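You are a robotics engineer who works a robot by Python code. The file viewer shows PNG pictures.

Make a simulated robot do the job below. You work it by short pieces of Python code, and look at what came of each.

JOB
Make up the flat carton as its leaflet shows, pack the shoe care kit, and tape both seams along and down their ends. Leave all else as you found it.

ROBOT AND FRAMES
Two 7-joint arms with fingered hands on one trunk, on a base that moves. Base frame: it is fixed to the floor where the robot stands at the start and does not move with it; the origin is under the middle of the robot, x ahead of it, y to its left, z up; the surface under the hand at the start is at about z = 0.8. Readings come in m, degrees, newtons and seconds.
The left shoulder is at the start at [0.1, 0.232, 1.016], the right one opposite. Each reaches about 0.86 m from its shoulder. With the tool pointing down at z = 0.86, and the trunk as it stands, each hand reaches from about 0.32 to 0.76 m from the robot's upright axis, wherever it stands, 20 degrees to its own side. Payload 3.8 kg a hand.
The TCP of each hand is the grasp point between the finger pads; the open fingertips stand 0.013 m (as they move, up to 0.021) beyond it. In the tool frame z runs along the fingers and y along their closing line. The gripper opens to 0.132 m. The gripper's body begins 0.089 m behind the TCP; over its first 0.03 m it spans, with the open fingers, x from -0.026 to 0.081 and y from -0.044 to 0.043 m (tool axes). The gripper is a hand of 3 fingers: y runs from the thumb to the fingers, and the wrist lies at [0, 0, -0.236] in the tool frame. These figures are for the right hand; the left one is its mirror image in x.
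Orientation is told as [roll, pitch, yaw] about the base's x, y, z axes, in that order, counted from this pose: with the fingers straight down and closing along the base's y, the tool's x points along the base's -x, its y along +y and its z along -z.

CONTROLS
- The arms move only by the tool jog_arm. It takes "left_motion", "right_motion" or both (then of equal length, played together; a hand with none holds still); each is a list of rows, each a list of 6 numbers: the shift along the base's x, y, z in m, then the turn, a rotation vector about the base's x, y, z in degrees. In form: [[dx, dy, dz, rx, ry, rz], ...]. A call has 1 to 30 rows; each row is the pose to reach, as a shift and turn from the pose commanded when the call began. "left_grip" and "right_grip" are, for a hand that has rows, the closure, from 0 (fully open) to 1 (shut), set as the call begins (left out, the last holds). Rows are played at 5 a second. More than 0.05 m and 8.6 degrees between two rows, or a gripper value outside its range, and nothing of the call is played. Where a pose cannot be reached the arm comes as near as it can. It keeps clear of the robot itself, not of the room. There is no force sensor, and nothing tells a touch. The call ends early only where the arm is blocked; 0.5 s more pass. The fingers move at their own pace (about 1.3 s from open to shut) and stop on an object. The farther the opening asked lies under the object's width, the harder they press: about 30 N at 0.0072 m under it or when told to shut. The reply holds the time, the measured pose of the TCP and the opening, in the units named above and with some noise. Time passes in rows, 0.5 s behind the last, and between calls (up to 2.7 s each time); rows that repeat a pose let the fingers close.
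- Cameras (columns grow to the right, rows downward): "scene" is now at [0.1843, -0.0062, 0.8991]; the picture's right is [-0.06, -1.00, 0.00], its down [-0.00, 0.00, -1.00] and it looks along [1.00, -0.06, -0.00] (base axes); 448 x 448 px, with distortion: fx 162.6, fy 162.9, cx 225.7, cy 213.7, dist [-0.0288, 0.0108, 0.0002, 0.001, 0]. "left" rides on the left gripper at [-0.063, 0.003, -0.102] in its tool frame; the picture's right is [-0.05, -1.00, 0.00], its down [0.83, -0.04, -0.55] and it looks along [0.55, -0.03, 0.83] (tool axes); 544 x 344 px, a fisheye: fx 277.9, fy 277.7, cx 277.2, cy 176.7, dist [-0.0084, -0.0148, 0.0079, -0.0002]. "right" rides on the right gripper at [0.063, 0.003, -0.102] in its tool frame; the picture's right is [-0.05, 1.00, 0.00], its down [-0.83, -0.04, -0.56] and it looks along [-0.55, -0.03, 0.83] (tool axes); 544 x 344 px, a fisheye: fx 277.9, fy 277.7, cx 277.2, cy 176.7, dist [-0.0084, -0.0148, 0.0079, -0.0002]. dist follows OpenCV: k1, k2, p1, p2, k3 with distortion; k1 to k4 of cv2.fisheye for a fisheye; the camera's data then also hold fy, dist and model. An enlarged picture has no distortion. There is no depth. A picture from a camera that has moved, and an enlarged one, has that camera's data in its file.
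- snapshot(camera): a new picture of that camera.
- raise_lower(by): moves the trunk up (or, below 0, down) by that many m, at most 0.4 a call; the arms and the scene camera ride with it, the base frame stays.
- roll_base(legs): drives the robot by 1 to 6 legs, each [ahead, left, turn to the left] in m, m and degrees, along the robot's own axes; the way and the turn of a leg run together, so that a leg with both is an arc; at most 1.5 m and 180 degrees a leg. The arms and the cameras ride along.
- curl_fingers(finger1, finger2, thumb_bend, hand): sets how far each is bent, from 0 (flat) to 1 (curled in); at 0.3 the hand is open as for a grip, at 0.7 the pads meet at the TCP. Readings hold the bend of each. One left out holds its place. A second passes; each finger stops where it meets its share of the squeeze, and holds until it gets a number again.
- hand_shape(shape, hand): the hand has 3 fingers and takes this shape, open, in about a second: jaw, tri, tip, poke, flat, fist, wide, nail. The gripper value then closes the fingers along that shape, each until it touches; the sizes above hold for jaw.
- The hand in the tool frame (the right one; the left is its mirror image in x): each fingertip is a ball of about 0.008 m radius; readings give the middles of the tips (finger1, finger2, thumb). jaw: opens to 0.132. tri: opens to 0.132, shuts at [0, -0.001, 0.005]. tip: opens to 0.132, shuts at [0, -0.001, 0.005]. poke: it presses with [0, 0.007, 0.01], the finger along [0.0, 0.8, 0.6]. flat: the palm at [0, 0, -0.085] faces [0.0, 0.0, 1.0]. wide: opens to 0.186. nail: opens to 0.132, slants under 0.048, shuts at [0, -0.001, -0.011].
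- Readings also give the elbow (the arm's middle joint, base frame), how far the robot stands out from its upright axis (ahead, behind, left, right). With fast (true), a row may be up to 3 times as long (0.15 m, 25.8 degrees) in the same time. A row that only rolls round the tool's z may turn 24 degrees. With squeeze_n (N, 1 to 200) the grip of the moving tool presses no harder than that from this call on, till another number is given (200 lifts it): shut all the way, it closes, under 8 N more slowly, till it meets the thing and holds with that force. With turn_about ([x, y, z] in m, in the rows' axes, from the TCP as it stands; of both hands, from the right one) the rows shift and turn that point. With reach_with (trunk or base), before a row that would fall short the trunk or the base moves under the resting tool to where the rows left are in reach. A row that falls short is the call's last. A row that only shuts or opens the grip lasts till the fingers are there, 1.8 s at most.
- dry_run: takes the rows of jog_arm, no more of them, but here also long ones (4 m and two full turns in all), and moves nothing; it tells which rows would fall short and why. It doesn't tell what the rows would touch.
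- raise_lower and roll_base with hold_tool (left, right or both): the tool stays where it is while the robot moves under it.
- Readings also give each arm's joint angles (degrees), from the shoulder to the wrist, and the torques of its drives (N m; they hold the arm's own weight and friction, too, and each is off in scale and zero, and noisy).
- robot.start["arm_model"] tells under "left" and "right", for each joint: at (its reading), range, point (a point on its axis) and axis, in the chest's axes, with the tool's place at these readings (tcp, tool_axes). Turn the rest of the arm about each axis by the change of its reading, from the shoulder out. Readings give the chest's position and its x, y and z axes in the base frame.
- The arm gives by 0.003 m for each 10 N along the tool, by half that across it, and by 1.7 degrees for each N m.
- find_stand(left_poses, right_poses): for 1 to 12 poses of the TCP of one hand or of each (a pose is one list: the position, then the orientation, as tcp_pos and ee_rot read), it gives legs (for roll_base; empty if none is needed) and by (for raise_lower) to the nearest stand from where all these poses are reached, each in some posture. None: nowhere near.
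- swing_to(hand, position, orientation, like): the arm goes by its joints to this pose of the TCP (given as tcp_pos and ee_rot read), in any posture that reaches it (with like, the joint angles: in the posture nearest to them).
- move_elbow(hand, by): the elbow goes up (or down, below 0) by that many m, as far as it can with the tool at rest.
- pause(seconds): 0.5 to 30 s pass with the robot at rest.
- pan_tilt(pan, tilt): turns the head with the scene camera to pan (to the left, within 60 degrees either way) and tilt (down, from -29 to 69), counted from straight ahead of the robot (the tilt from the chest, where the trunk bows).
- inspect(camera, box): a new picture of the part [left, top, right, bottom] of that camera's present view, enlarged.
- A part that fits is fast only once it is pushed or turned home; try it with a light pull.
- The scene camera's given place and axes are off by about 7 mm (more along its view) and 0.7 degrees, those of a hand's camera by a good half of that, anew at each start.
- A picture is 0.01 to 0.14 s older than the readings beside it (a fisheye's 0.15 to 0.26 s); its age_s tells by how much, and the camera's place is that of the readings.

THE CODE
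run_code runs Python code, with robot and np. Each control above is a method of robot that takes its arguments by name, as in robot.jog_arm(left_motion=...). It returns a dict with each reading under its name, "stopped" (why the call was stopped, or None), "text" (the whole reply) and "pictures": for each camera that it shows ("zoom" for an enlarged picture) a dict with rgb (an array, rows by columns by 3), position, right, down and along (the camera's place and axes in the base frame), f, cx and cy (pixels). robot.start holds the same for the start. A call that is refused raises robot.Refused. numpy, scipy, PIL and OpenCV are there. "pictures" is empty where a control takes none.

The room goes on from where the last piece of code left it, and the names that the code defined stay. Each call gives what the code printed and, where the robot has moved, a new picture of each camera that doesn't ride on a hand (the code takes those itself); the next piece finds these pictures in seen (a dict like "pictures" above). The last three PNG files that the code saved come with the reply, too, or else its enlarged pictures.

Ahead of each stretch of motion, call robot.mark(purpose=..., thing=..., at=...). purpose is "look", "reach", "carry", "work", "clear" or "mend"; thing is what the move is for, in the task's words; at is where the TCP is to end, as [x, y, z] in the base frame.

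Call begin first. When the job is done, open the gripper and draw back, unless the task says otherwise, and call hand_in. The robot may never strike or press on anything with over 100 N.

Request:
begin()

```text
The code runs in /workdir/runs/start0.
time_s: 0.0
left_tcp_pos: [0.4932, 0.2421, 1.0678]
left_ee_rot: [0.1, 0.1, 0.0]
left_gripper_width: 0.132
left_shape: jaw
left_bend: [0.3, 0.3, 0.3]
left_fingertips: [[-0.0124, 0.0746, 0.0048], [0.0123, 0.0741, 0.0055], [-0.0001, -0.0752, 0.0043]]
left_joint angles: [148.6, 75.9, -76.9, 88.2, -63.0, 115.2, -38.7]
left_joint torques: [17.64, -0.23, 5.42, -2.71, -0.1, 0.05, -0.09]
left_elbow: [0.306, 0.433, 1.1654]
right_tcp_pos: [0.4031, -0.177, 1.0515]
right_ee_rot: [0.1, -0.1, -0.1]
right_gripper_width: 0.1318
right_shape: jaw
right_bend: [0.3, 0.3, 0.3]
right_fingertips: [[0.0125, 0.0744, 0.0046], [-0.0125, 0.0739, 0.0049], [-0.0002, -0.0745, 0.0041]]
right_joint angles: [140.1, 73.7, -58.0, 108.4, 125.0, -115.2, -12.2]
right_joint torques: [14.55, 0.43, 3.98, -2.88, -0.05, 0.05, -0.07]
right_elbow: [0.3226, -0.4266, 1.1448]
trunk travel left (down, up): [-0.3, 0.182]
robot x, y, heading: [-0.0, -0.0008, -0.0]
stands out: [0.58, 0.289, 0.499, 0.499]
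chest position: [0.0545, -0.0003, 1.0025]
chest axes: [[0.8433, 0.0, -0.5375], [0.0, 1.0, 0.0], [0.5375, 0.0, 0.8433]]
head pan, tilt: [-3.6, 0.2]
at 0 s; pictures: scene
```

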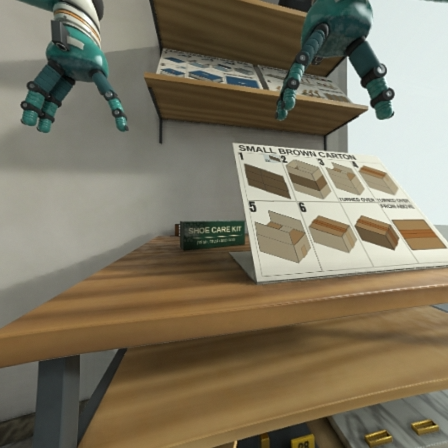

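```python
import json
print(robot.start.keys())
for k,v in robot.start.items():
    if k not in('pictures','text'): print(k, v)
from PIL import Image
def save(p,name):
    Image.fromarray(np.asarray(p['rgb']).astype('uint8')).save(name)
r=robot.inspect(camera='scene',box=[225,135,448,290])
save(r['pictures']['zoom'],'leaf.png')
print({k:v for k,v in r['pictures']['zoom'].items() if k!='rgb'})
for c in ['left','right']:
    r=robot.snapshot(camera=c); save(r['pictures'][c],c+'.png')
    print({k:v for k,v in r['pictures'][c].items() if k!='rgb'})
```

```text
dict_keys(['stopped', 'text', 'time_s', 'left_tcp_pos', 'left_ee_rot', 'left_gripper_width', 'left_shape', 'left_bend', 'left_fingertips', 'left_joint angles', 'left_joint torques', 'left_elbow', 'right_tcp_pos', 'right_ee_rot', 'right_gripper_width', 'right_shape', 'right_bend', 'right_fingertips', 'right_joint angles', 'right_joint torques', 'right_elbow', 'trunk travel left (down, up)', 'robot x, y, heading', 'stands out', 'chest position', 'chest axes', 'head pan, tilt', 'pictures', 'arm_model'])
stopped None
time_s 0.0
left_tcp_pos [0.4932, 0.2421, 1.0678]
left_ee_rot [0.1, 0.1, 0.0]
left_gripper_width 0.132
left_shape jaw
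left_bend [0.3, 0.3, 0.3]
left_fingertips [[-0.0124, 0.0746, 0.0048], [0.0123, 0.0741, 0.0055], [-0.0001, -0.0752, 0.0043]]
left_joint angles [148.6, 75.9, -76.9, 88.2, -63.0, 115.2, -38.7]
left_joint torques [17.64, -0.23, 5.42, -2.71, -0.1, 0.05, -0.09]
left_elbow [0.306, 0.433, 1.1654]
right_tcp_pos [0.4031, -0.177, 1.0515]
right_ee_rot [0.1, -0.1, -0.1]
right_gripper_width 0.1318
right_shape jaw
right_bend [0.3, 0.3, 0.3]
right_fingertips [[0.0125, 0.0744, 0.0046], [-0.0125, 0.0739, 0.0049], [-0.0002, -0.0745, 0.0041]]
right_joint angles [140.1, 73.7, -58.0, 108.4, 125.0, -115.2, -12.2]
right_joint torques [14.55, 0.43, 3.98, -2.88, -0.05, 0.05, -0.07]
right_elbow [0.3226, -0.4266, 1.1448]
trunk travel left (down, up) [-0.3, 0.182]
robot x, y, heading [-0.0, -0.0008, -0.0]
stands out [0.58, 0.289, 0.499, 0.499]
chest position [0.0545, -0.0003, 1.0025]
chest axes [[0.8433, 0.0, -0.5375], [0.0, 1.0, 0.0], [0.5375, 0.0, 0.8433]]
head pan, tilt [-3.6, 0.2]
arm_model {'left': {'at': [148.61, 75.94, -76.92, 88.21, -62.96, 115.16, -38.68], 'range': [[-66.0, 170.0], [-23.0, 147.0], [-147.0, 147.0], [2.0, 144.0], [-164.0, 164.0], [-115.0, 115.0], [-172.0, 172.0]], 'point': [[0.02, 0.1739, 0.0], [0.0306, 0.2317, 0.0361], [0.0568, 0.2981, 0.1015], [0.1248, 0.4313, 0.273], [0.1563, 0.3851, 0.3555], [0.2067, 0.2422, 0.4897], [0.2362, 0.2422, 0.4434]], 'axis': [[0.0, -0.9553, -0.2955], [-0.8537, -0.1539, 0.4975], [-0.2702, -0.6859, -0.6757], [0.9323, -0.0111, -0.3615], [-0.2488, 0.7059, -0.6632], [0.6577, 0.6258, 0.4193], [-0.5378, 0.0003, 0.8431]], 'slides': [False, False, False, False, False, False, False], 'tcp': [0.3338, 0.2422, 0.2905], 'tool_axes': [[-0.8431, -0.001, -0.5378], [-0.0007, 1.0, -0.0008], [0.5378, -0.0003, -0.8431]]}, 'right': {'at': [140.06, 73.66, -58.01, 108.42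, 125.03, -115.17, -12.19], 'range': [[-66.0, 170.0], [-23.0, 147.0], [-147.0, 147.0], [2.0, 144.0], [-164.0, 164.0], [-115.0, 115.0], [-172.0, 172.0]], 'point': [[0.02, -0.1739, 0.0], [0.0331, -0.2323, 0.0344], [0.0674, -0.2972, 0.0974], [0.1489, -0.4277, 0.2651], [0.1529, -0.3557, 0.334], [0.1394, -0.1768, 0.4276], [0.169, -0.1768, 0.3812]], 'axis': [[0.0, -0.9553, 0.2955], [0.7667, -0.1897, -0.6134], [0.3547, -0.6712, 0.6509], [-0.9338, -0.2187, 0.2833], [-0.0667, 0.8841, 0.4625], [0.8239, -0.2126, 0.5253], [0.5377, 0.0006, -0.8431]], 'slides': [False, False, False, False, False, False, False], 'tcp': [0.2665, -0.1767, 0.2283], 'tool_axes': [[-0.8431, 0.0015, -0.5377], [0.0009, 1.0, 0.0013], [0.5377, 0.0006, -0.8431]]}}
{'position': array([ 0.1843, -0.0062,  0.8991]), 'right': array([-0.0631, -0.998 ,  0.    ]), 'down': array([-3.6e-03,  2.0e-04, -1.0e+00]), 'along': array([ 0.998 , -0.0631, -0.0036]), 'f': 322.9, 'cx': 1.4, 'cy': 226.5, 'age_s': 0.05}
{'position': array([0.5563, 0.2464, 1.169 ]), 'right': array([ 5.200e-02, -9.987e-01,  6.000e-04]), 'down': array([-0.8312, -0.0429,  0.5543]), 'along': array([-0.5535, -0.0293, -0.8323]), 'f': 277.9, 'cx': 277.2, 'cy': 176.7, 'fy': 277.7, 'dist': array([-0.0084, -0.0148,  0.0079, -0.0002]), 'model': 'fisheye', 'age_s': 0.198}
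{'position': array([ 0.3396, -0.173 ,  1.1536]), 'right': array([ 5.330e-02,  9.986e-01, -2.000e-04]), 'down': array([ 0.8302, -0.0442,  0.5556]), 'along': array([ 0.5549, -0.0297, -0.8314]), 'f': 277.9, 'cx': 277.2, 'cy': 176.7, 'fy': 277.7, 'dist': array([-0.0084, -0.0148,  0.0079, -0.0002]), 'model': 'fisheye', 'age_s': 0.251}
at 0 s; pictures: leaf.png, left.png, right.png
```

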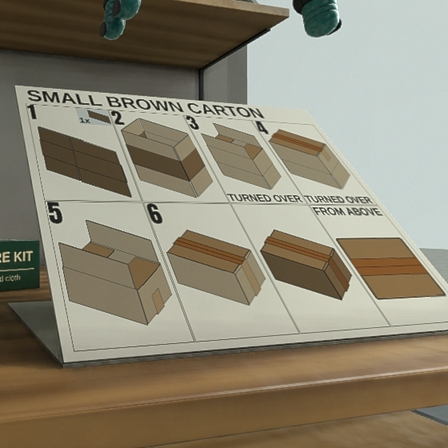

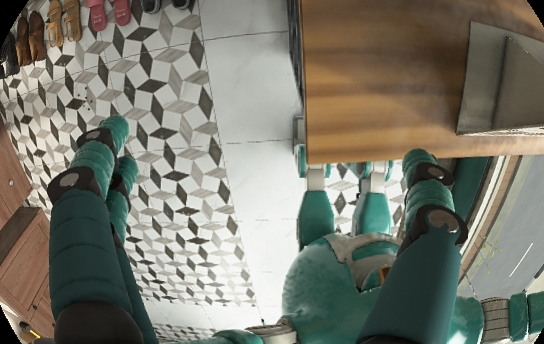

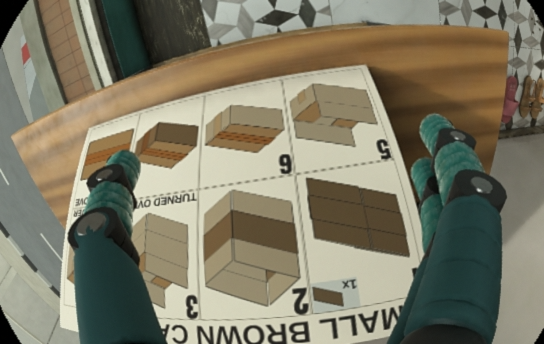

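```python
def zoom(cam,box,name,scale=1):
    r=robot.inspect(camera=cam,box=box)
    p=r['pictures']['zoom']
    im=Image.fromarray(np.asarray(p['rgb']).astype('uint8'))
    if scale!=1: im=im.resize((int(im.width*scale),int(im.height*scale)),Image.LANCZOS)
    im.save(name)
    return p
p=zoom('scene',[230,140,330,215],'a.png',2)
p=zoom('scene',[320,145,420,220],'b.png',2)
p=zoom('scene',[245,195,365,285],'c.png',2)
print(p['rgb'].shape)
```

```text
(448, 448, 3)
at 0 s; pictures: a.png, b.png, c.png
```

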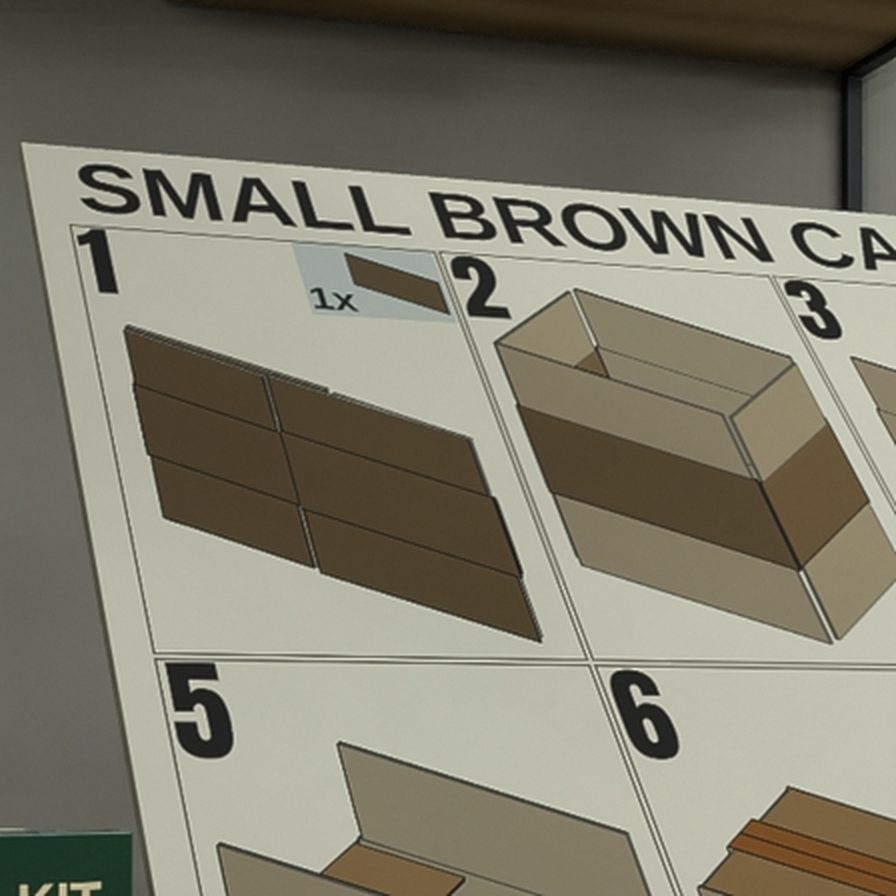

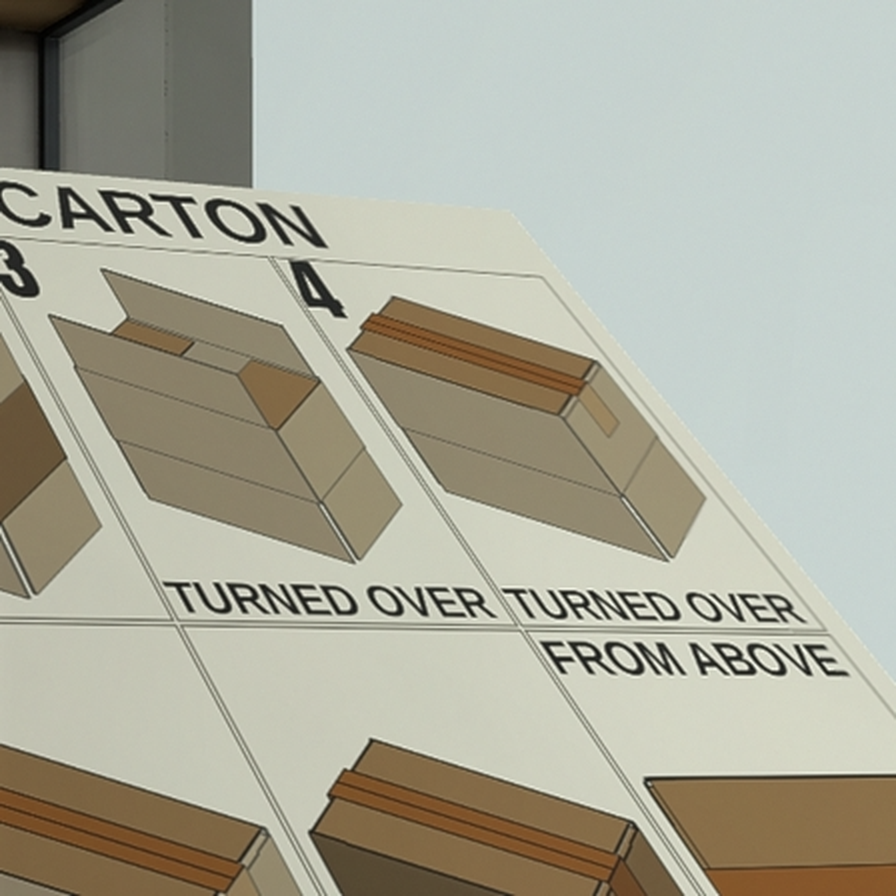

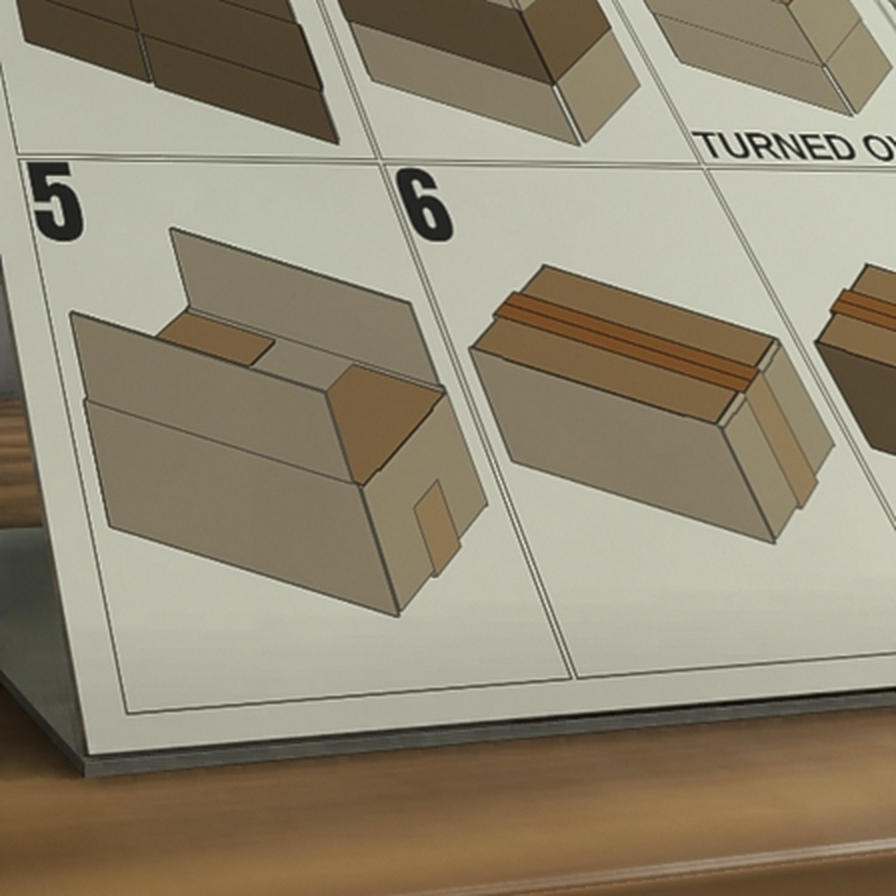

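```python
robot.mark(purpose='look',thing='bench with the flat carton',at=[0.40,-0.18,1.23])
r=robot.raise_lower(by=0.18)
print(r['text'])
r=robot.pan_tilt(pan=-25,tilt=15)
print(r['text'])
print({k:v for k,v in r['pictures']['scene'].items() if k!='rgb'})
for c in ['left','right']:
    r=robot.snapshot(camera=c); save(r['pictures'][c],c+'.png')
```

```text
time_s: 2.8
left_tcp_pos: [0.4945, 0.2417, 1.2446]
left_ee_rot: [-0.2, 0.2, 0.0]
left_gripper_width: 0.132
left_shape: jaw
left_bend: [0.3, 0.3, 0.3]
left_fingertips: [[-0.0124, 0.0746, 0.0048], [0.0123, 0.0741, 0.0055], [-0.0001, -0.0752, 0.0043]]
left_joint angles: [115.7, 60.3, -69.9, 69.3, -71.7, 115.2, -50.3]
left_joint torques: [22.25, 4.47, 5.49, -1.52, -0.03, 0.19, -0.05]
left_elbow: [0.2702, 0.3902, 1.3461]
right_tcp_pos: [0.404, -0.1772, 1.2277]
right_ee_rot: [0.0, 0.2, 0.0]
right_gripper_width: 0.1318
right_shape: jaw
right_bend: [0.3, 0.3, 0.3]
right_fingertips: [[0.0125, 0.0744, 0.0046], [-0.0125, 0.0739, 0.0049], [-0.0002, -0.0745, 0.0041]]
right_joint angles: [109.7, 62.1, -56.7, 94.9, 115.2, -115.2, -24.1]
right_joint torques: [17.99, 3.69, 4.84, -1.54, 0.03, -0.05, -0.03]
right_elbow: [0.269, -0.4075, 1.3271]
trunk travel left (down, up): [-0.48, 0.002]
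robot x, y, heading: [0.0002, -0.0008, -0.0]
stands out: [0.582, 0.28, 0.457, 0.479]
chest position: [-0.0142, 0.0007, 1.1818]
chest axes: [[0.9912, 0.0, -0.1326], [0.0, 1.0, -0.0001], [0.1326, 0.0001, 0.9912]]
head pan, tilt: [-3.6, 0.2]
time_s: 4.0
left_tcp_pos: [0.4922, 0.2418, 1.2467]
left_ee_rot: [-0.1, 0.0, 0.0]
left_gripper_width: 0.132
left_shape: jaw
left_bend: [0.3, 0.3, 0.3]
left_fingertips: [[-0.0124, 0.0746, 0.0048], [0.0123, 0.0741, 0.0055], [-0.0001, -0.0752, 0.0043]]
left_joint angles: [115.8, 60.3, -69.9, 69.2, -71.8, 115.3, -50.3]
left_joint torques: [22.87, 4.26, 5.52, -1.99, -0.09, 0.07, -0.1]
left_elbow: [0.2721, 0.3889, 1.3434]
right_tcp_pos: [0.4019, -0.1774, 1.2303]
right_ee_rot: [0.0, -0.1, -0.1]
right_gripper_width: 0.1318
right_shape: jaw
right_bend: [0.3, 0.3, 0.3]
right_fingertips: [[0.0125, 0.0744, 0.0046], [-0.0125, 0.0739, 0.0049], [-0.0002, -0.0745, 0.0041]]
right_joint angles: [109.8, 62.1, -56.7, 94.8, 115.1, -115.2, -24.1]
right_joint torques: [18.02, 2.4, 4.42, -2.15, -0.11, 0.03, -0.11]
right_elbow: [0.2682, -0.4069, 1.3298]
trunk travel left (down, up): [-0.48, 0.002]
robot x, y, heading: [-0.0, -0.0008, -0.0]
stands out: [0.58, 0.28, 0.457, 0.479]
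chest position: [-0.0162, -0.0004, 1.1827]
chest axes: [[0.9915, 0.0, -0.1305], [0.0, 1.0, 0.0], [0.1305, 0.0, 0.9915]]
head pan, tilt: [-25.0, 14.9]
Traceback (most recent call last):
  File "code3", line 7, in <module>
    print({k:v for k,v in r['pictures']['scene'].items() if k!='rgb'})
                          ~~~~~~~~~~~~~^^^^^^^^^
KeyError: 'scene'
at 4 s; pictures: scene
```

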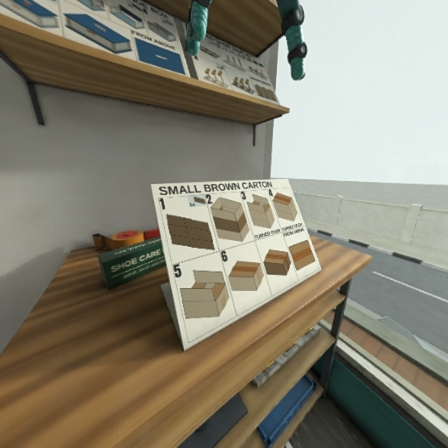

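```python
def info(p): return {k:(np.round(v,4).tolist() if isinstance(v,np.ndarray) else v) for k,v in p.items() if k!='rgb'}
print(info(seen['scene']))
S1=seen['scene']
def snap(c,name=None,scale=2):
    p=robot.snapshot(camera=c)['pictures'][c]
    im=Image.fromarray(np.asarray(p['rgb']).astype('uint8'))
    if scale!=1: im=im.resize((int(im.width*scale),int(im.height*scale)),Image.LANCZOS)
    im.save(name or c+'.png')
    return p
L1=snap('left');R1=snap('right')
print(info(L1),info(R1))
p=zoom('scene',[70,190,200,320],'a.png',2)
```

```text
{'position': [0.1999, -0.0429, 1.0882], 'right': [-0.4228, -0.9062, 0.0], 'down': [-0.2335, 0.109, -0.9662], 'along': [0.8756, -0.4086, -0.2576], 'f': 162.6, 'cx': 225.7, 'cy': 213.7, 'fy': 162.9, 'dist': [-0.0288, 0.0108, 0.0002, 0.001, 0.0], 'model': 'radial', 'age_s': 0.032}
{'position': [0.5563, 0.2466, 1.3493], 'right': [0.0523, -0.9987, 0.0025], 'down': [-0.8304, -0.0421, 0.5556], 'along': [-0.5547, -0.0312, -0.8314], 'f': 277.9, 'cx': 277.2, 'cy': 176.7, 'fy': 277.7, 'dist': [-0.0084, -0.0148, 0.0079, -0.0002], 'model': 'fisheye', 'age_s': 0.214} {'position': [0.3402, -0.1743, 1.3334], 'right': [0.0526, 0.9987, 0.0014], 'down': [0.8299, -0.0445, 0.5561], 'along': [0.5554, -0.0281, -0.8311], 'f': 277.9, 'cx': 277.2, 'cy': 176.7, 'fy': 277.7, 'dist': [-0.0084, -0.0148, 0.0079, -0.0002], 'model': 'fisheye', 'age_s': 0.234}
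at 4 s; pictures: left.png, right.png, a.png
```

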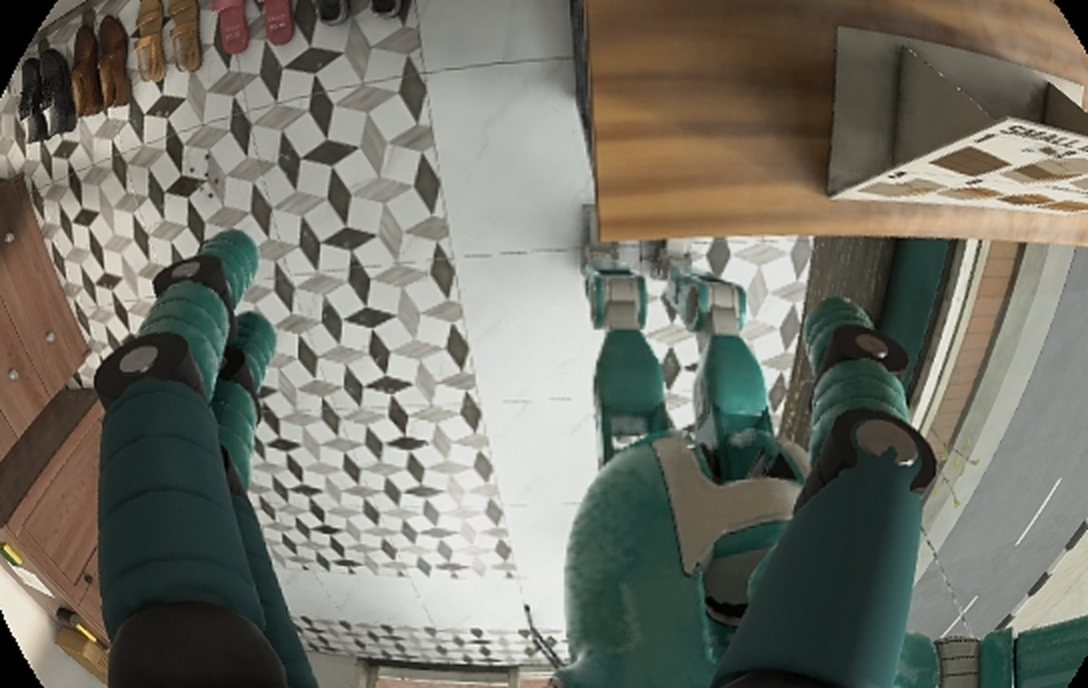

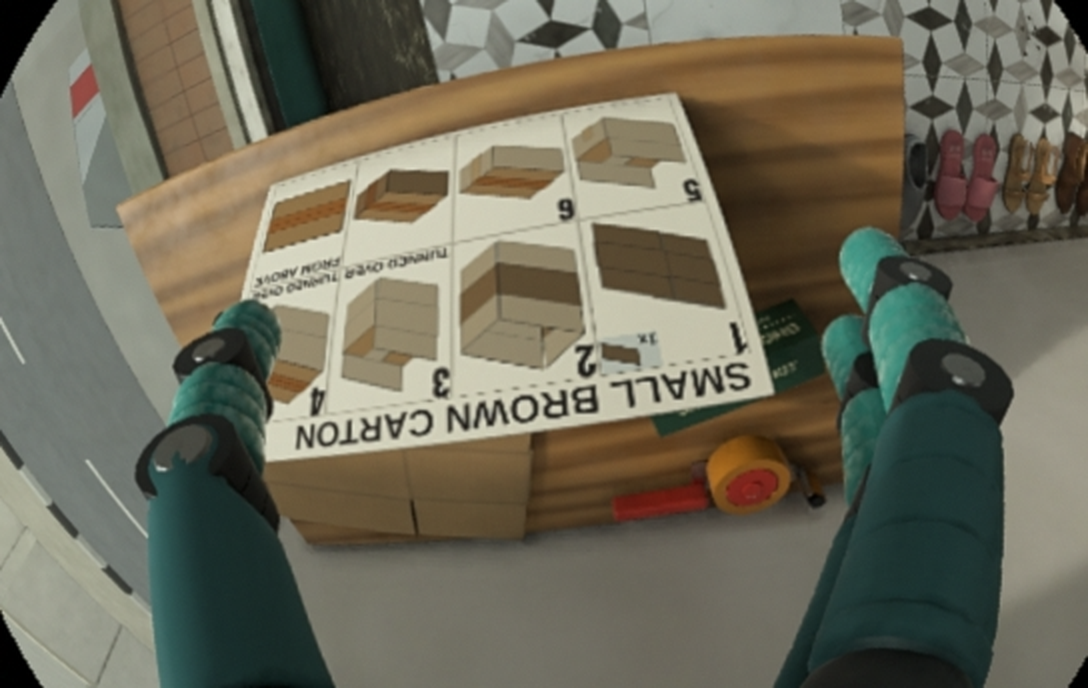

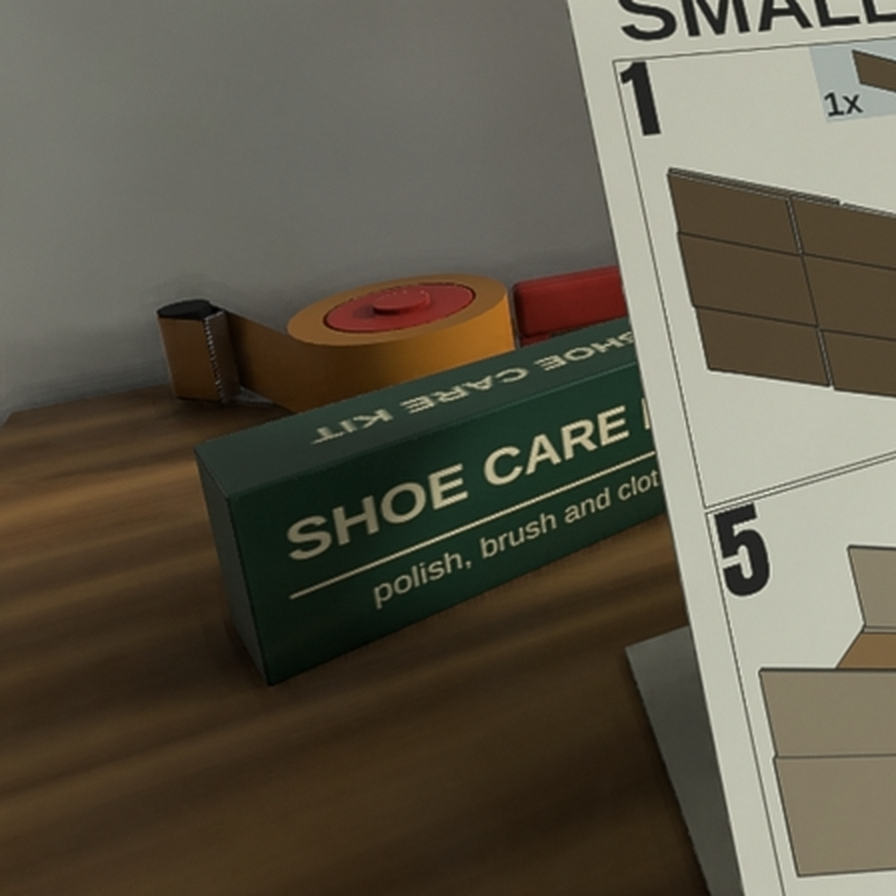

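```python
import cv2
from scipy.spatial.transform import Rotation as Rot
def camR(p): return np.array([p['right'],p['down'],p['along']],float)
def K(p): return np.array([[p['f'],0,p['cx']],[0,p.get('fy',p['f']),p['cy']],[0,0,1.]])
def ray(p,uv):
    uv=np.array(uv,float).reshape(-1,1,2)
    m=p.get('model')
    if m=='fisheye':
        k=np.array(p['dist'],float)
        xd=(uv[:,0,0]-p['cx'])/p['f']; yd=(uv[:,0,1]-p['cy'])/p['fy']
        td=np.hypot(xd,yd); t=td.copy()
        for _ in range(20):
            t=td/(1+k[0]*t**2+k[1]*t**4+k[2]*t**6+k[3]*t**8)
        s=np.sin(t)/np.maximum(td,1e-9)
        d=np.stack([xd*s,yd*s,np.cos(t)],1)
    else:
        if m=='radial':
            n=cv2.undistortPointsIter(uv,K(p),np.array(p['dist'],float),None,None,(cv2.TERM_CRITERIA_COUNT,50,1e-9)).reshape(-1,2)
        else:
            n=np.stack([(uv[:,0,0]-p['cx'])/p['f'],(uv[:,0,1]-p['cy'])/p.get('fy',p['f'])],1)
        d=np.c_[n,np.ones(len(n))]
        d/=np.linalg.norm(d,axis=1)[:,None]
    return d@camR(p)
def proj(p,X):
    X=np.array(X,float).reshape(-1,3)
    c=(X-np.array(p['position']))@camR(p).T
    m=p.get('model')
    if m=='fisheye':
        k=p['dist']; r=np.hypot(c[:,0],c[:,1]); t=np.arctan2(r,c[:,2])
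        td=t*(1+k[0]*t**2+k[1]*t**4+k[2]*t**6+k[3]*t**8)
        s=td/np.maximum(r,1e-9)
        u=np.stack([p['cx']+p['f']*c[:,0]*s,p['cy']+p['fy']*c[:,1]*s],1); u[t>1.35]=-1e4
        return u
    z=np.maximum(c[:,2],1e-6); x=c[:,0]/z;y=c[:,1]/z
    if m=='radial':
        k1,k2,p1,p2,k3=p['dist']; r2=x*x+y*y; f=1+k1*r2+k2*r2**2+k3*r2**3
        x,y=x*f+2*p1*x*y+p2*(r2+2*x*x), y*f+p1*(r2+2*y*y)+2*p2*x*y
    u=np.stack([p['cx']+p['f']*x,p['cy']+p.get('fy',p['f'])*y],1); u[c[:,2]<0.01]=-1e4
    return u
def onz(p,uv,z):
    d=ray(p,uv); o=np.array(p['position']); t=(z-o[2])/d[:,2]
    return o+d*t[:,None]
def onplane(p,uv,P0,n):
    d=ray(p,uv); o=np.array(p['position']); n=np.array(n,float); t=((np.array(P0)-o)@n)/(d@n)
    return o+d*t[:,None]
def tri(obs):
    A=np.zeros((3,3));b=np.zeros(3);rs=[]
    for p,uv in obs:
        d=ray(p,uv)[0];o=np.array(p['position']);M=np.eye(3)-np.outer(d,d);A+=M;b+=M@o;rs.append((M,o))
    X=np.linalg.solve(A,b)
    return X,[round(float(np.linalg.norm(M@(X-o))),4) for M,o in rs]
def ortho(p,z,x0,x1,y0,y1,res=0.001,name='ortho.png',grid=0.1):
    xs=np.arange(x1,x0,-res); ys=np.arange(y1,y0,-res)
    X,Y=np.meshgrid(xs,ys,indexing='ij')
    u=proj(p,np.c_[X.ravel(),Y.ravel(),np.full(X.size,z)]).reshape(len(xs),len(ys),2).astype('float32')
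    im=cv2.remap(np.asarray(p['rgb']).astype('uint8'),u[...,0],u[...,1],cv2.INTER_CUBIC)
    im=np.ascontiguousarray(im)
    if grid:
        ov=im.copy()
        for x in np.arange(np.ceil(x0/grid)*grid,x1,grid):
            r=int(round((x1-x)/res)); cv2.line(ov,(0,r),(im.shape[1],r),(0,255,255),1); cv2.putText(im,'%.2f'%x,(2,r-2),0,0.4,(255,255,0),1);cv2.putText(ov,'%.2f'%x,(2,r-2),0,0.4,(255,255,0),1)
        for y in np.arange(np.ceil(y0/grid)*grid,y1,grid):
            c=int(round((y1-y)/res)); cv2.line(ov,(c,0),(c,im.shape[0]),(0,255,255),1); cv2.putText(im,'%.2f'%y,(c+2,12),0,0.4,(255,255,0),1);cv2.putText(ov,'%.2f'%y,(c+2,12),0,0.4,(255,255,0),1)
        im=cv2.addWeighted(im,0.7,ov,0.3,0)
    if name: Image.fromarray(im).save(name)
    return im
ortho(R1,0.8,0.1,1.2,-1.0,0.4,0.0013,'a.png')
ortho(S1,0.8,0.1,1.2,-1.0,0.4,0.0013,'b.png')
ortho(L1,0.8,0.1,1.2,-1.0,0.4,0.0013,'c.png')
```

```text
at 4 s; pictures: a.png, b.png, c.png
```

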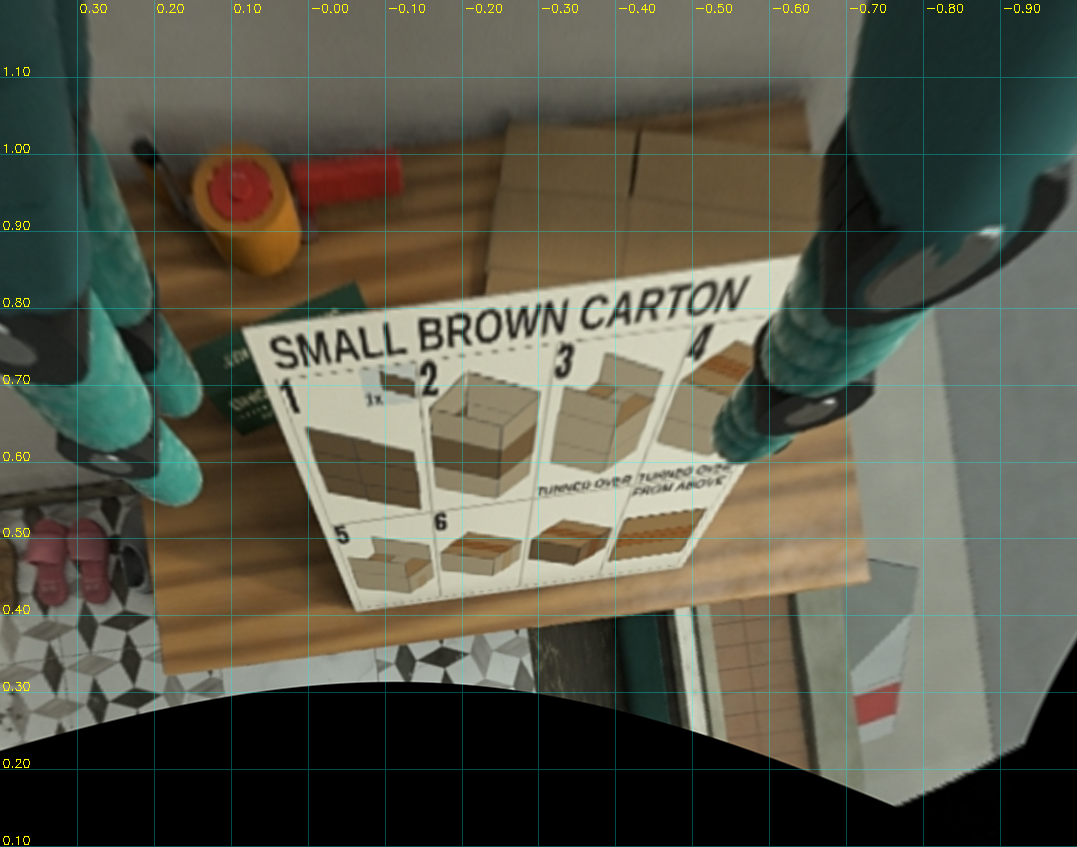

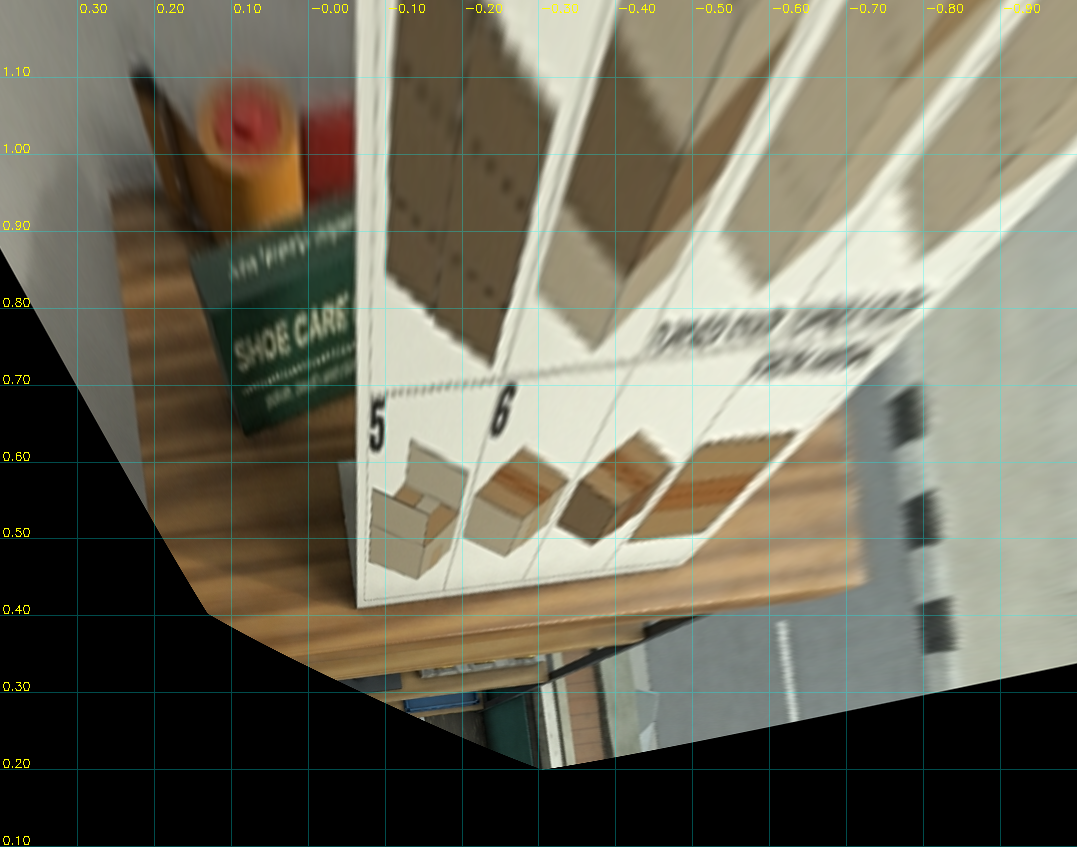

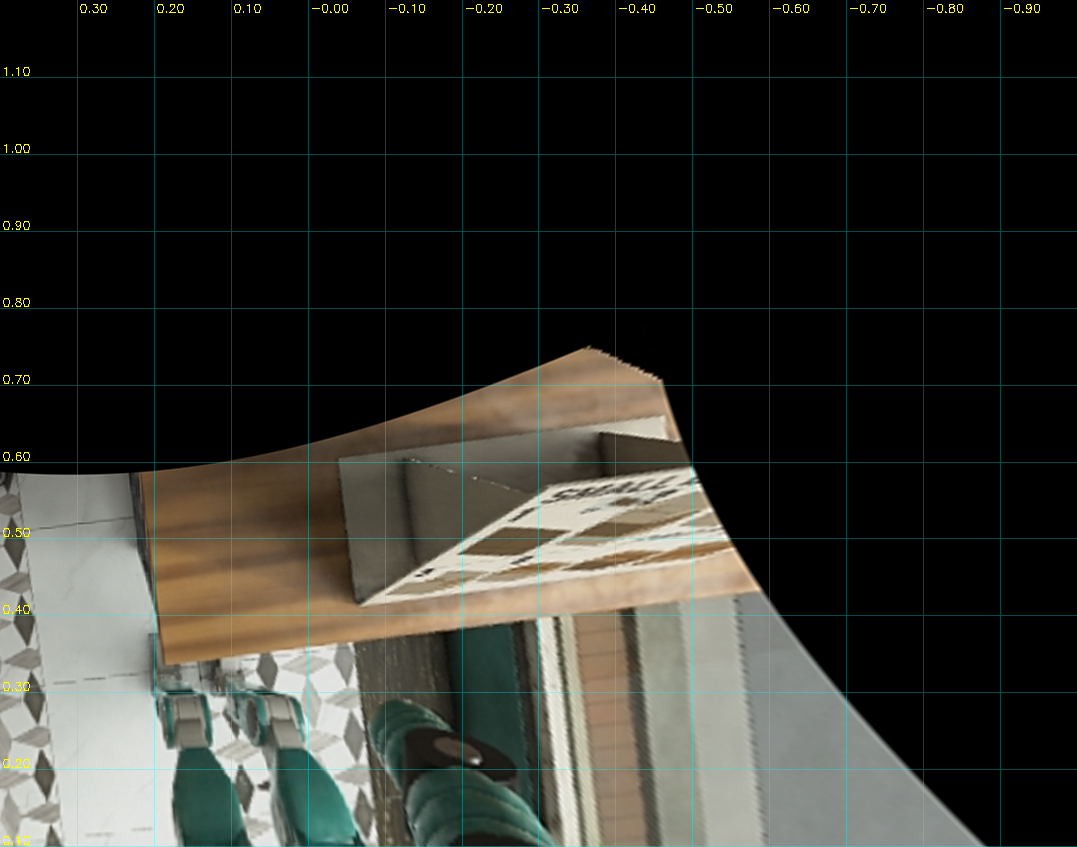

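```python
def zoomr(cam,box,name,scale=2,rot=False):
    p=robot.inspect(camera=cam,box=box)['pictures']['zoom']
    im=Image.fromarray(np.asarray(p['rgb']).astype('uint8'))
    if scale!=1: im=im.resize((int(im.width*scale),int(im.height*scale)),Image.LANCZOS)
    if rot: im=im.rotate(180)
    im.save(name); return p
G1=zoomr('right',[295,195,425,285],'a.png')
C1=zoomr('right',[120,195,280,295],'b.png')
G2=zoomr('scene',[88,205,163,280],'c.png')
print(G1['rgb'].shape,info(G1))
```

```text
(544, 544, 3) {'position': [0.3402, -0.1743, 1.3334], 'right': [0.0526, 0.9987, 0.0014], 'down': [0.8299, -0.0445, 0.5561], 'along': [0.5554, -0.0281, -0.8311], 'f': 960.3, 'cx': -61.7, 'cy': 18.3, 'age_s': 0.234}
at 4 s; pictures: a.png, b.png, c.png
```

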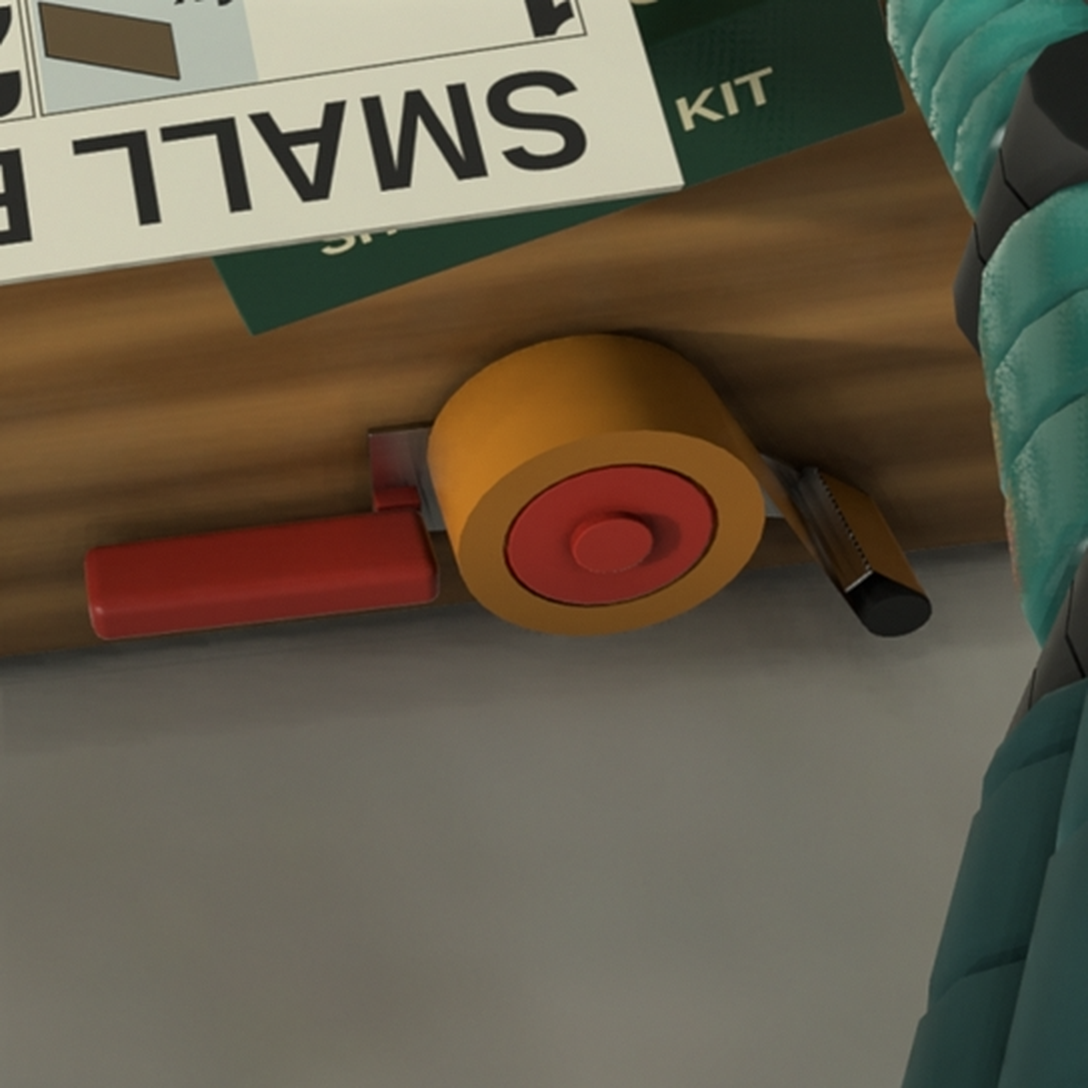

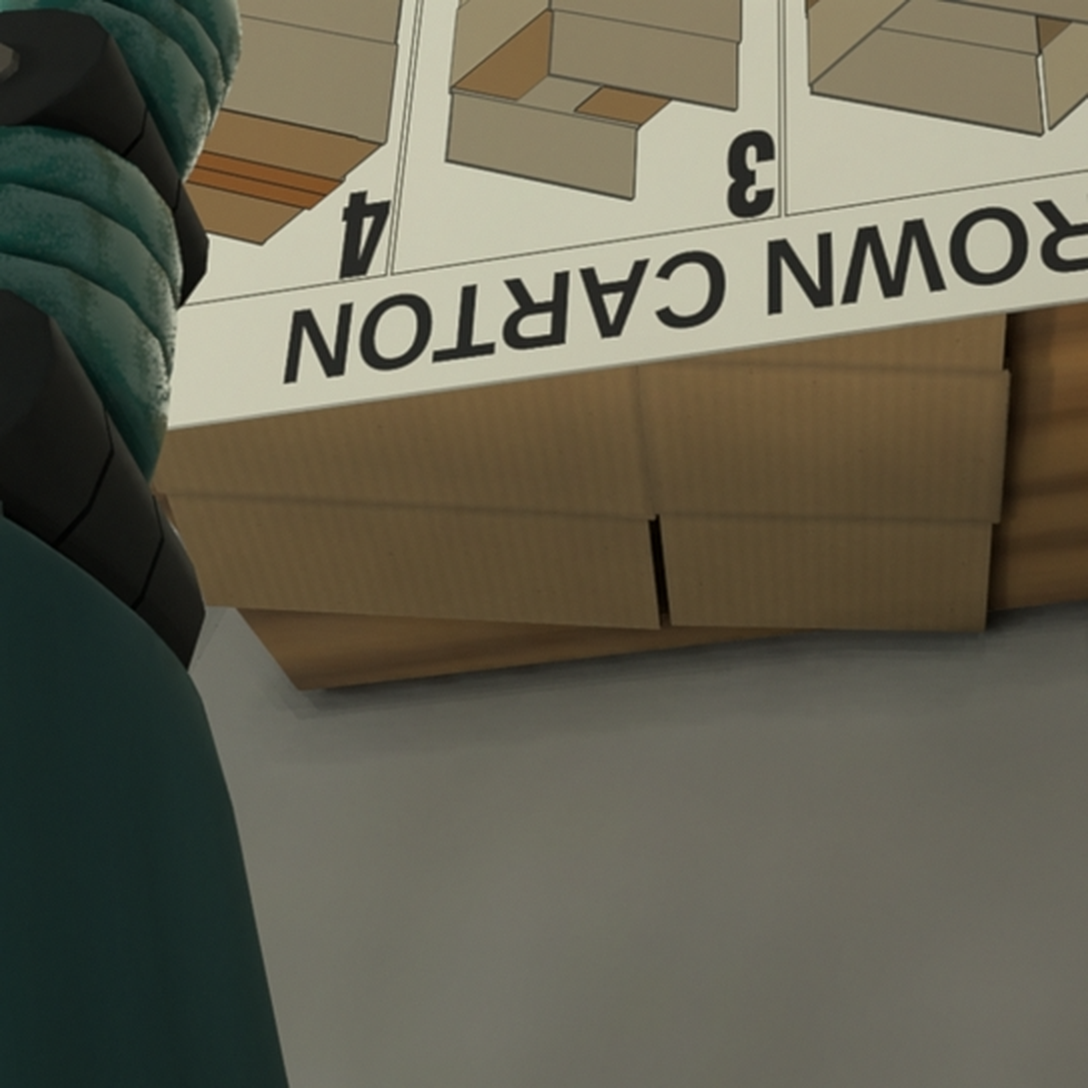

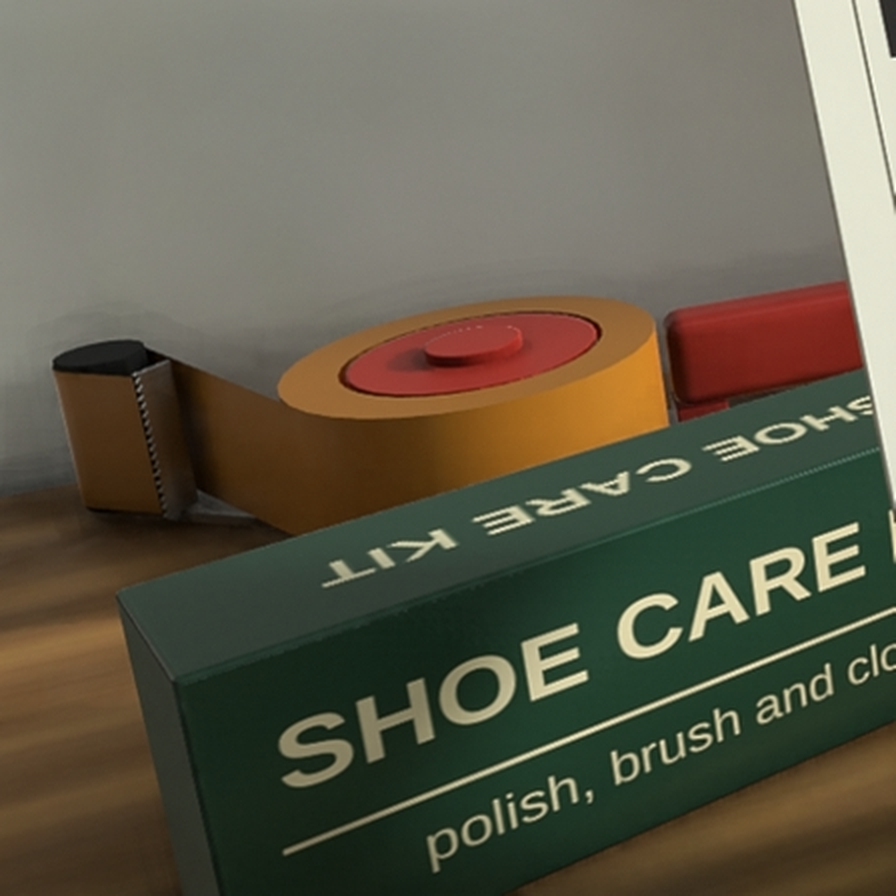

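```python
robot.mark(purpose='look',thing='room round the bench',at=[0.40,-0.18,1.23])
robot.pan_tilt(pan=55,tilt=20); SL=snap('scene','a.png')
robot.pan_tilt(pan=-58,tilt=25); SR=snap('scene','b.png')
```

```text
at 8 s; pictures: scene, a.png, b.png
```

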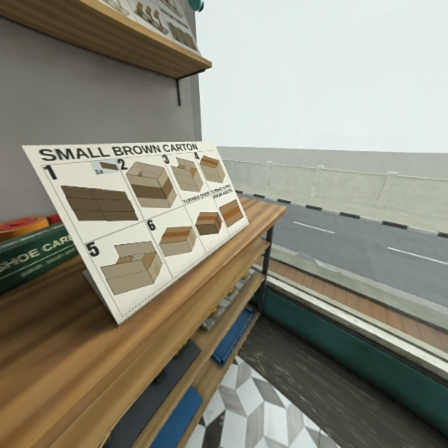

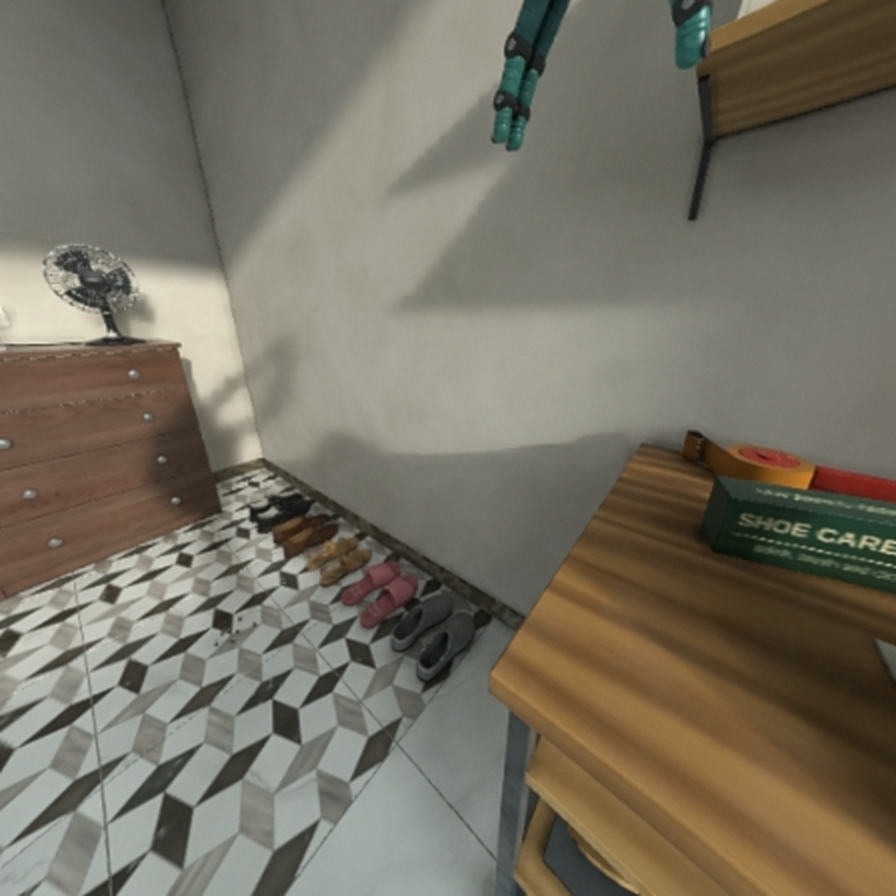

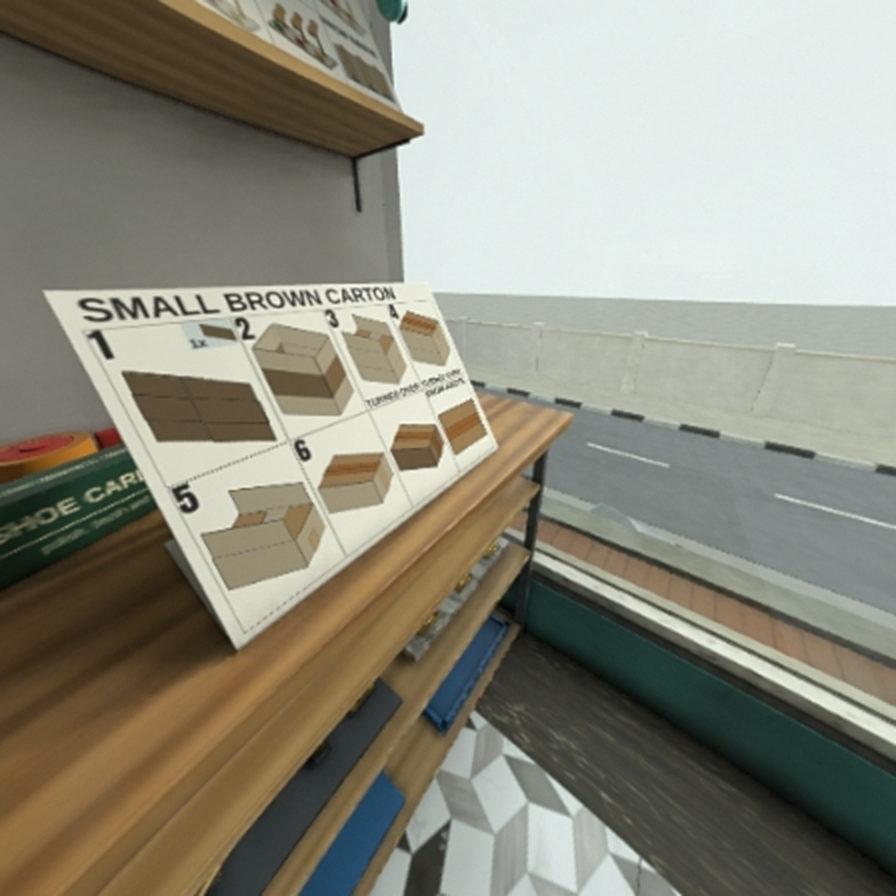

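```python
S0=robot.start['pictures']['scene']
h=lambda u,v:(u/2-0.25,v/2-0.25)
print('front right corner',tri([(R1,h(117,207)),(SR,h(573,414))]),tri([(R1,h(117,207)),(S1,(372,256))]))
print('front left',tri([(R1,h(902,38)),(SL,h(491,676)),(L1,h(597,241))]))
print('back left',onz(SL,[h(641,443)],0.8))
print('back right',onz(C1,[h(302,689)],0.8))
print('leaf TL',tri([(R1,h(773,395)),(SR,h(44,291)),(L1,h(1010,117)),(S0,(232.5,143))]))
print('leaf TR',tri([(SR,h(429,283)),(S0,(381,153)),(S1,(287,179))]))
print('leaf BL',tri([(R1,h(677,93)),(SR,h(238,648)),(L1,h(830,197))]))
print('leaf BR',tri([(R1,h(270,184)),(SR,h(497,449))]))
print('base back L',onz(L1,[h(836,27)],0.803),'R',onz(L1,[h(1083,83)],0.803))
print('shelf L front bottom',tri([(S0,(145,77)),(SL,h(697,68))]))
print('shelf R front',tri([(S0,(367,108)),(SR,h(424,127)),(S1,(289,109))]))
print('bracket L bottom',tri([(S0,(161,143)),(SL,h(693,218)),(S1,(42,125))]))
print('bracket R bottom',tri([(SR,h(359,211)),(S1,(254,146)),(S0,(323,153))]))
ortho(SR,0.0,-1.0,1.2,-1.6,0.4,0.0025,'a.png',0.2)
ortho(SL,0.0,-1.0,1.2,-0.2,2.4,0.003,'b.png',0.2)
ortho(L1,0.0,-1.6,1.2,-1.6,1.6,0.0035,'c.png',0.2)
```

```text
front right corner (array([ 0.447866  , -0.7349884 ,  0.79326566]), [0.0003, 0.0003]) (array([ 0.44674515, -0.735283  ,  0.79365663]), [0.0013, 0.0013])
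front left (array([0.32787978, 0.1866048 , 0.79121754]), [0.0076, 0.0059, 0.0046])
back left [[0.9457233  0.25731504 0.8       ]]
back right [[ 1.07563508 -0.64238338  0.8       ]]
leaf TL (array([ 0.56200026, -0.04508036,  1.06313365]), [0.0027, 0.0011, 0.0019, 0.0009])
leaf TR (array([ 0.59170718, -0.44640483,  1.06118094]), [0.0005, 0.0052, 0.0049])
leaf BL (array([ 0.41022808, -0.06418392,  0.8023709 ]), [0.0054, 0.0003, 0.0052])
leaf BR (array([ 0.46422679, -0.48352214,  0.7988443 ]), [0.0033, 0.0033])
base back L [[ 0.60267915 -0.0364409   0.803     ]] R [[ 0.66329493 -0.45686755  0.803     ]]
shelf L front bottom (array([0.725484  , 0.22727883, 1.34476972]), [0.0017, 0.0017])
shelf R front (array([ 0.87770237, -0.70061437,  1.38019408]), [0.0016, 0.0016, 0.0004])
bracket L bottom (array([0.98004478, 0.25770042, 1.23741703]), [0.0014, 0.0036, 0.0032])
bracket R bottom (array([ 1.01651307, -0.59375946,  1.22195009]), [0.0044, 0.0047, 0.009])
at 8 s; pictures: a.png, b.png, c.png
```

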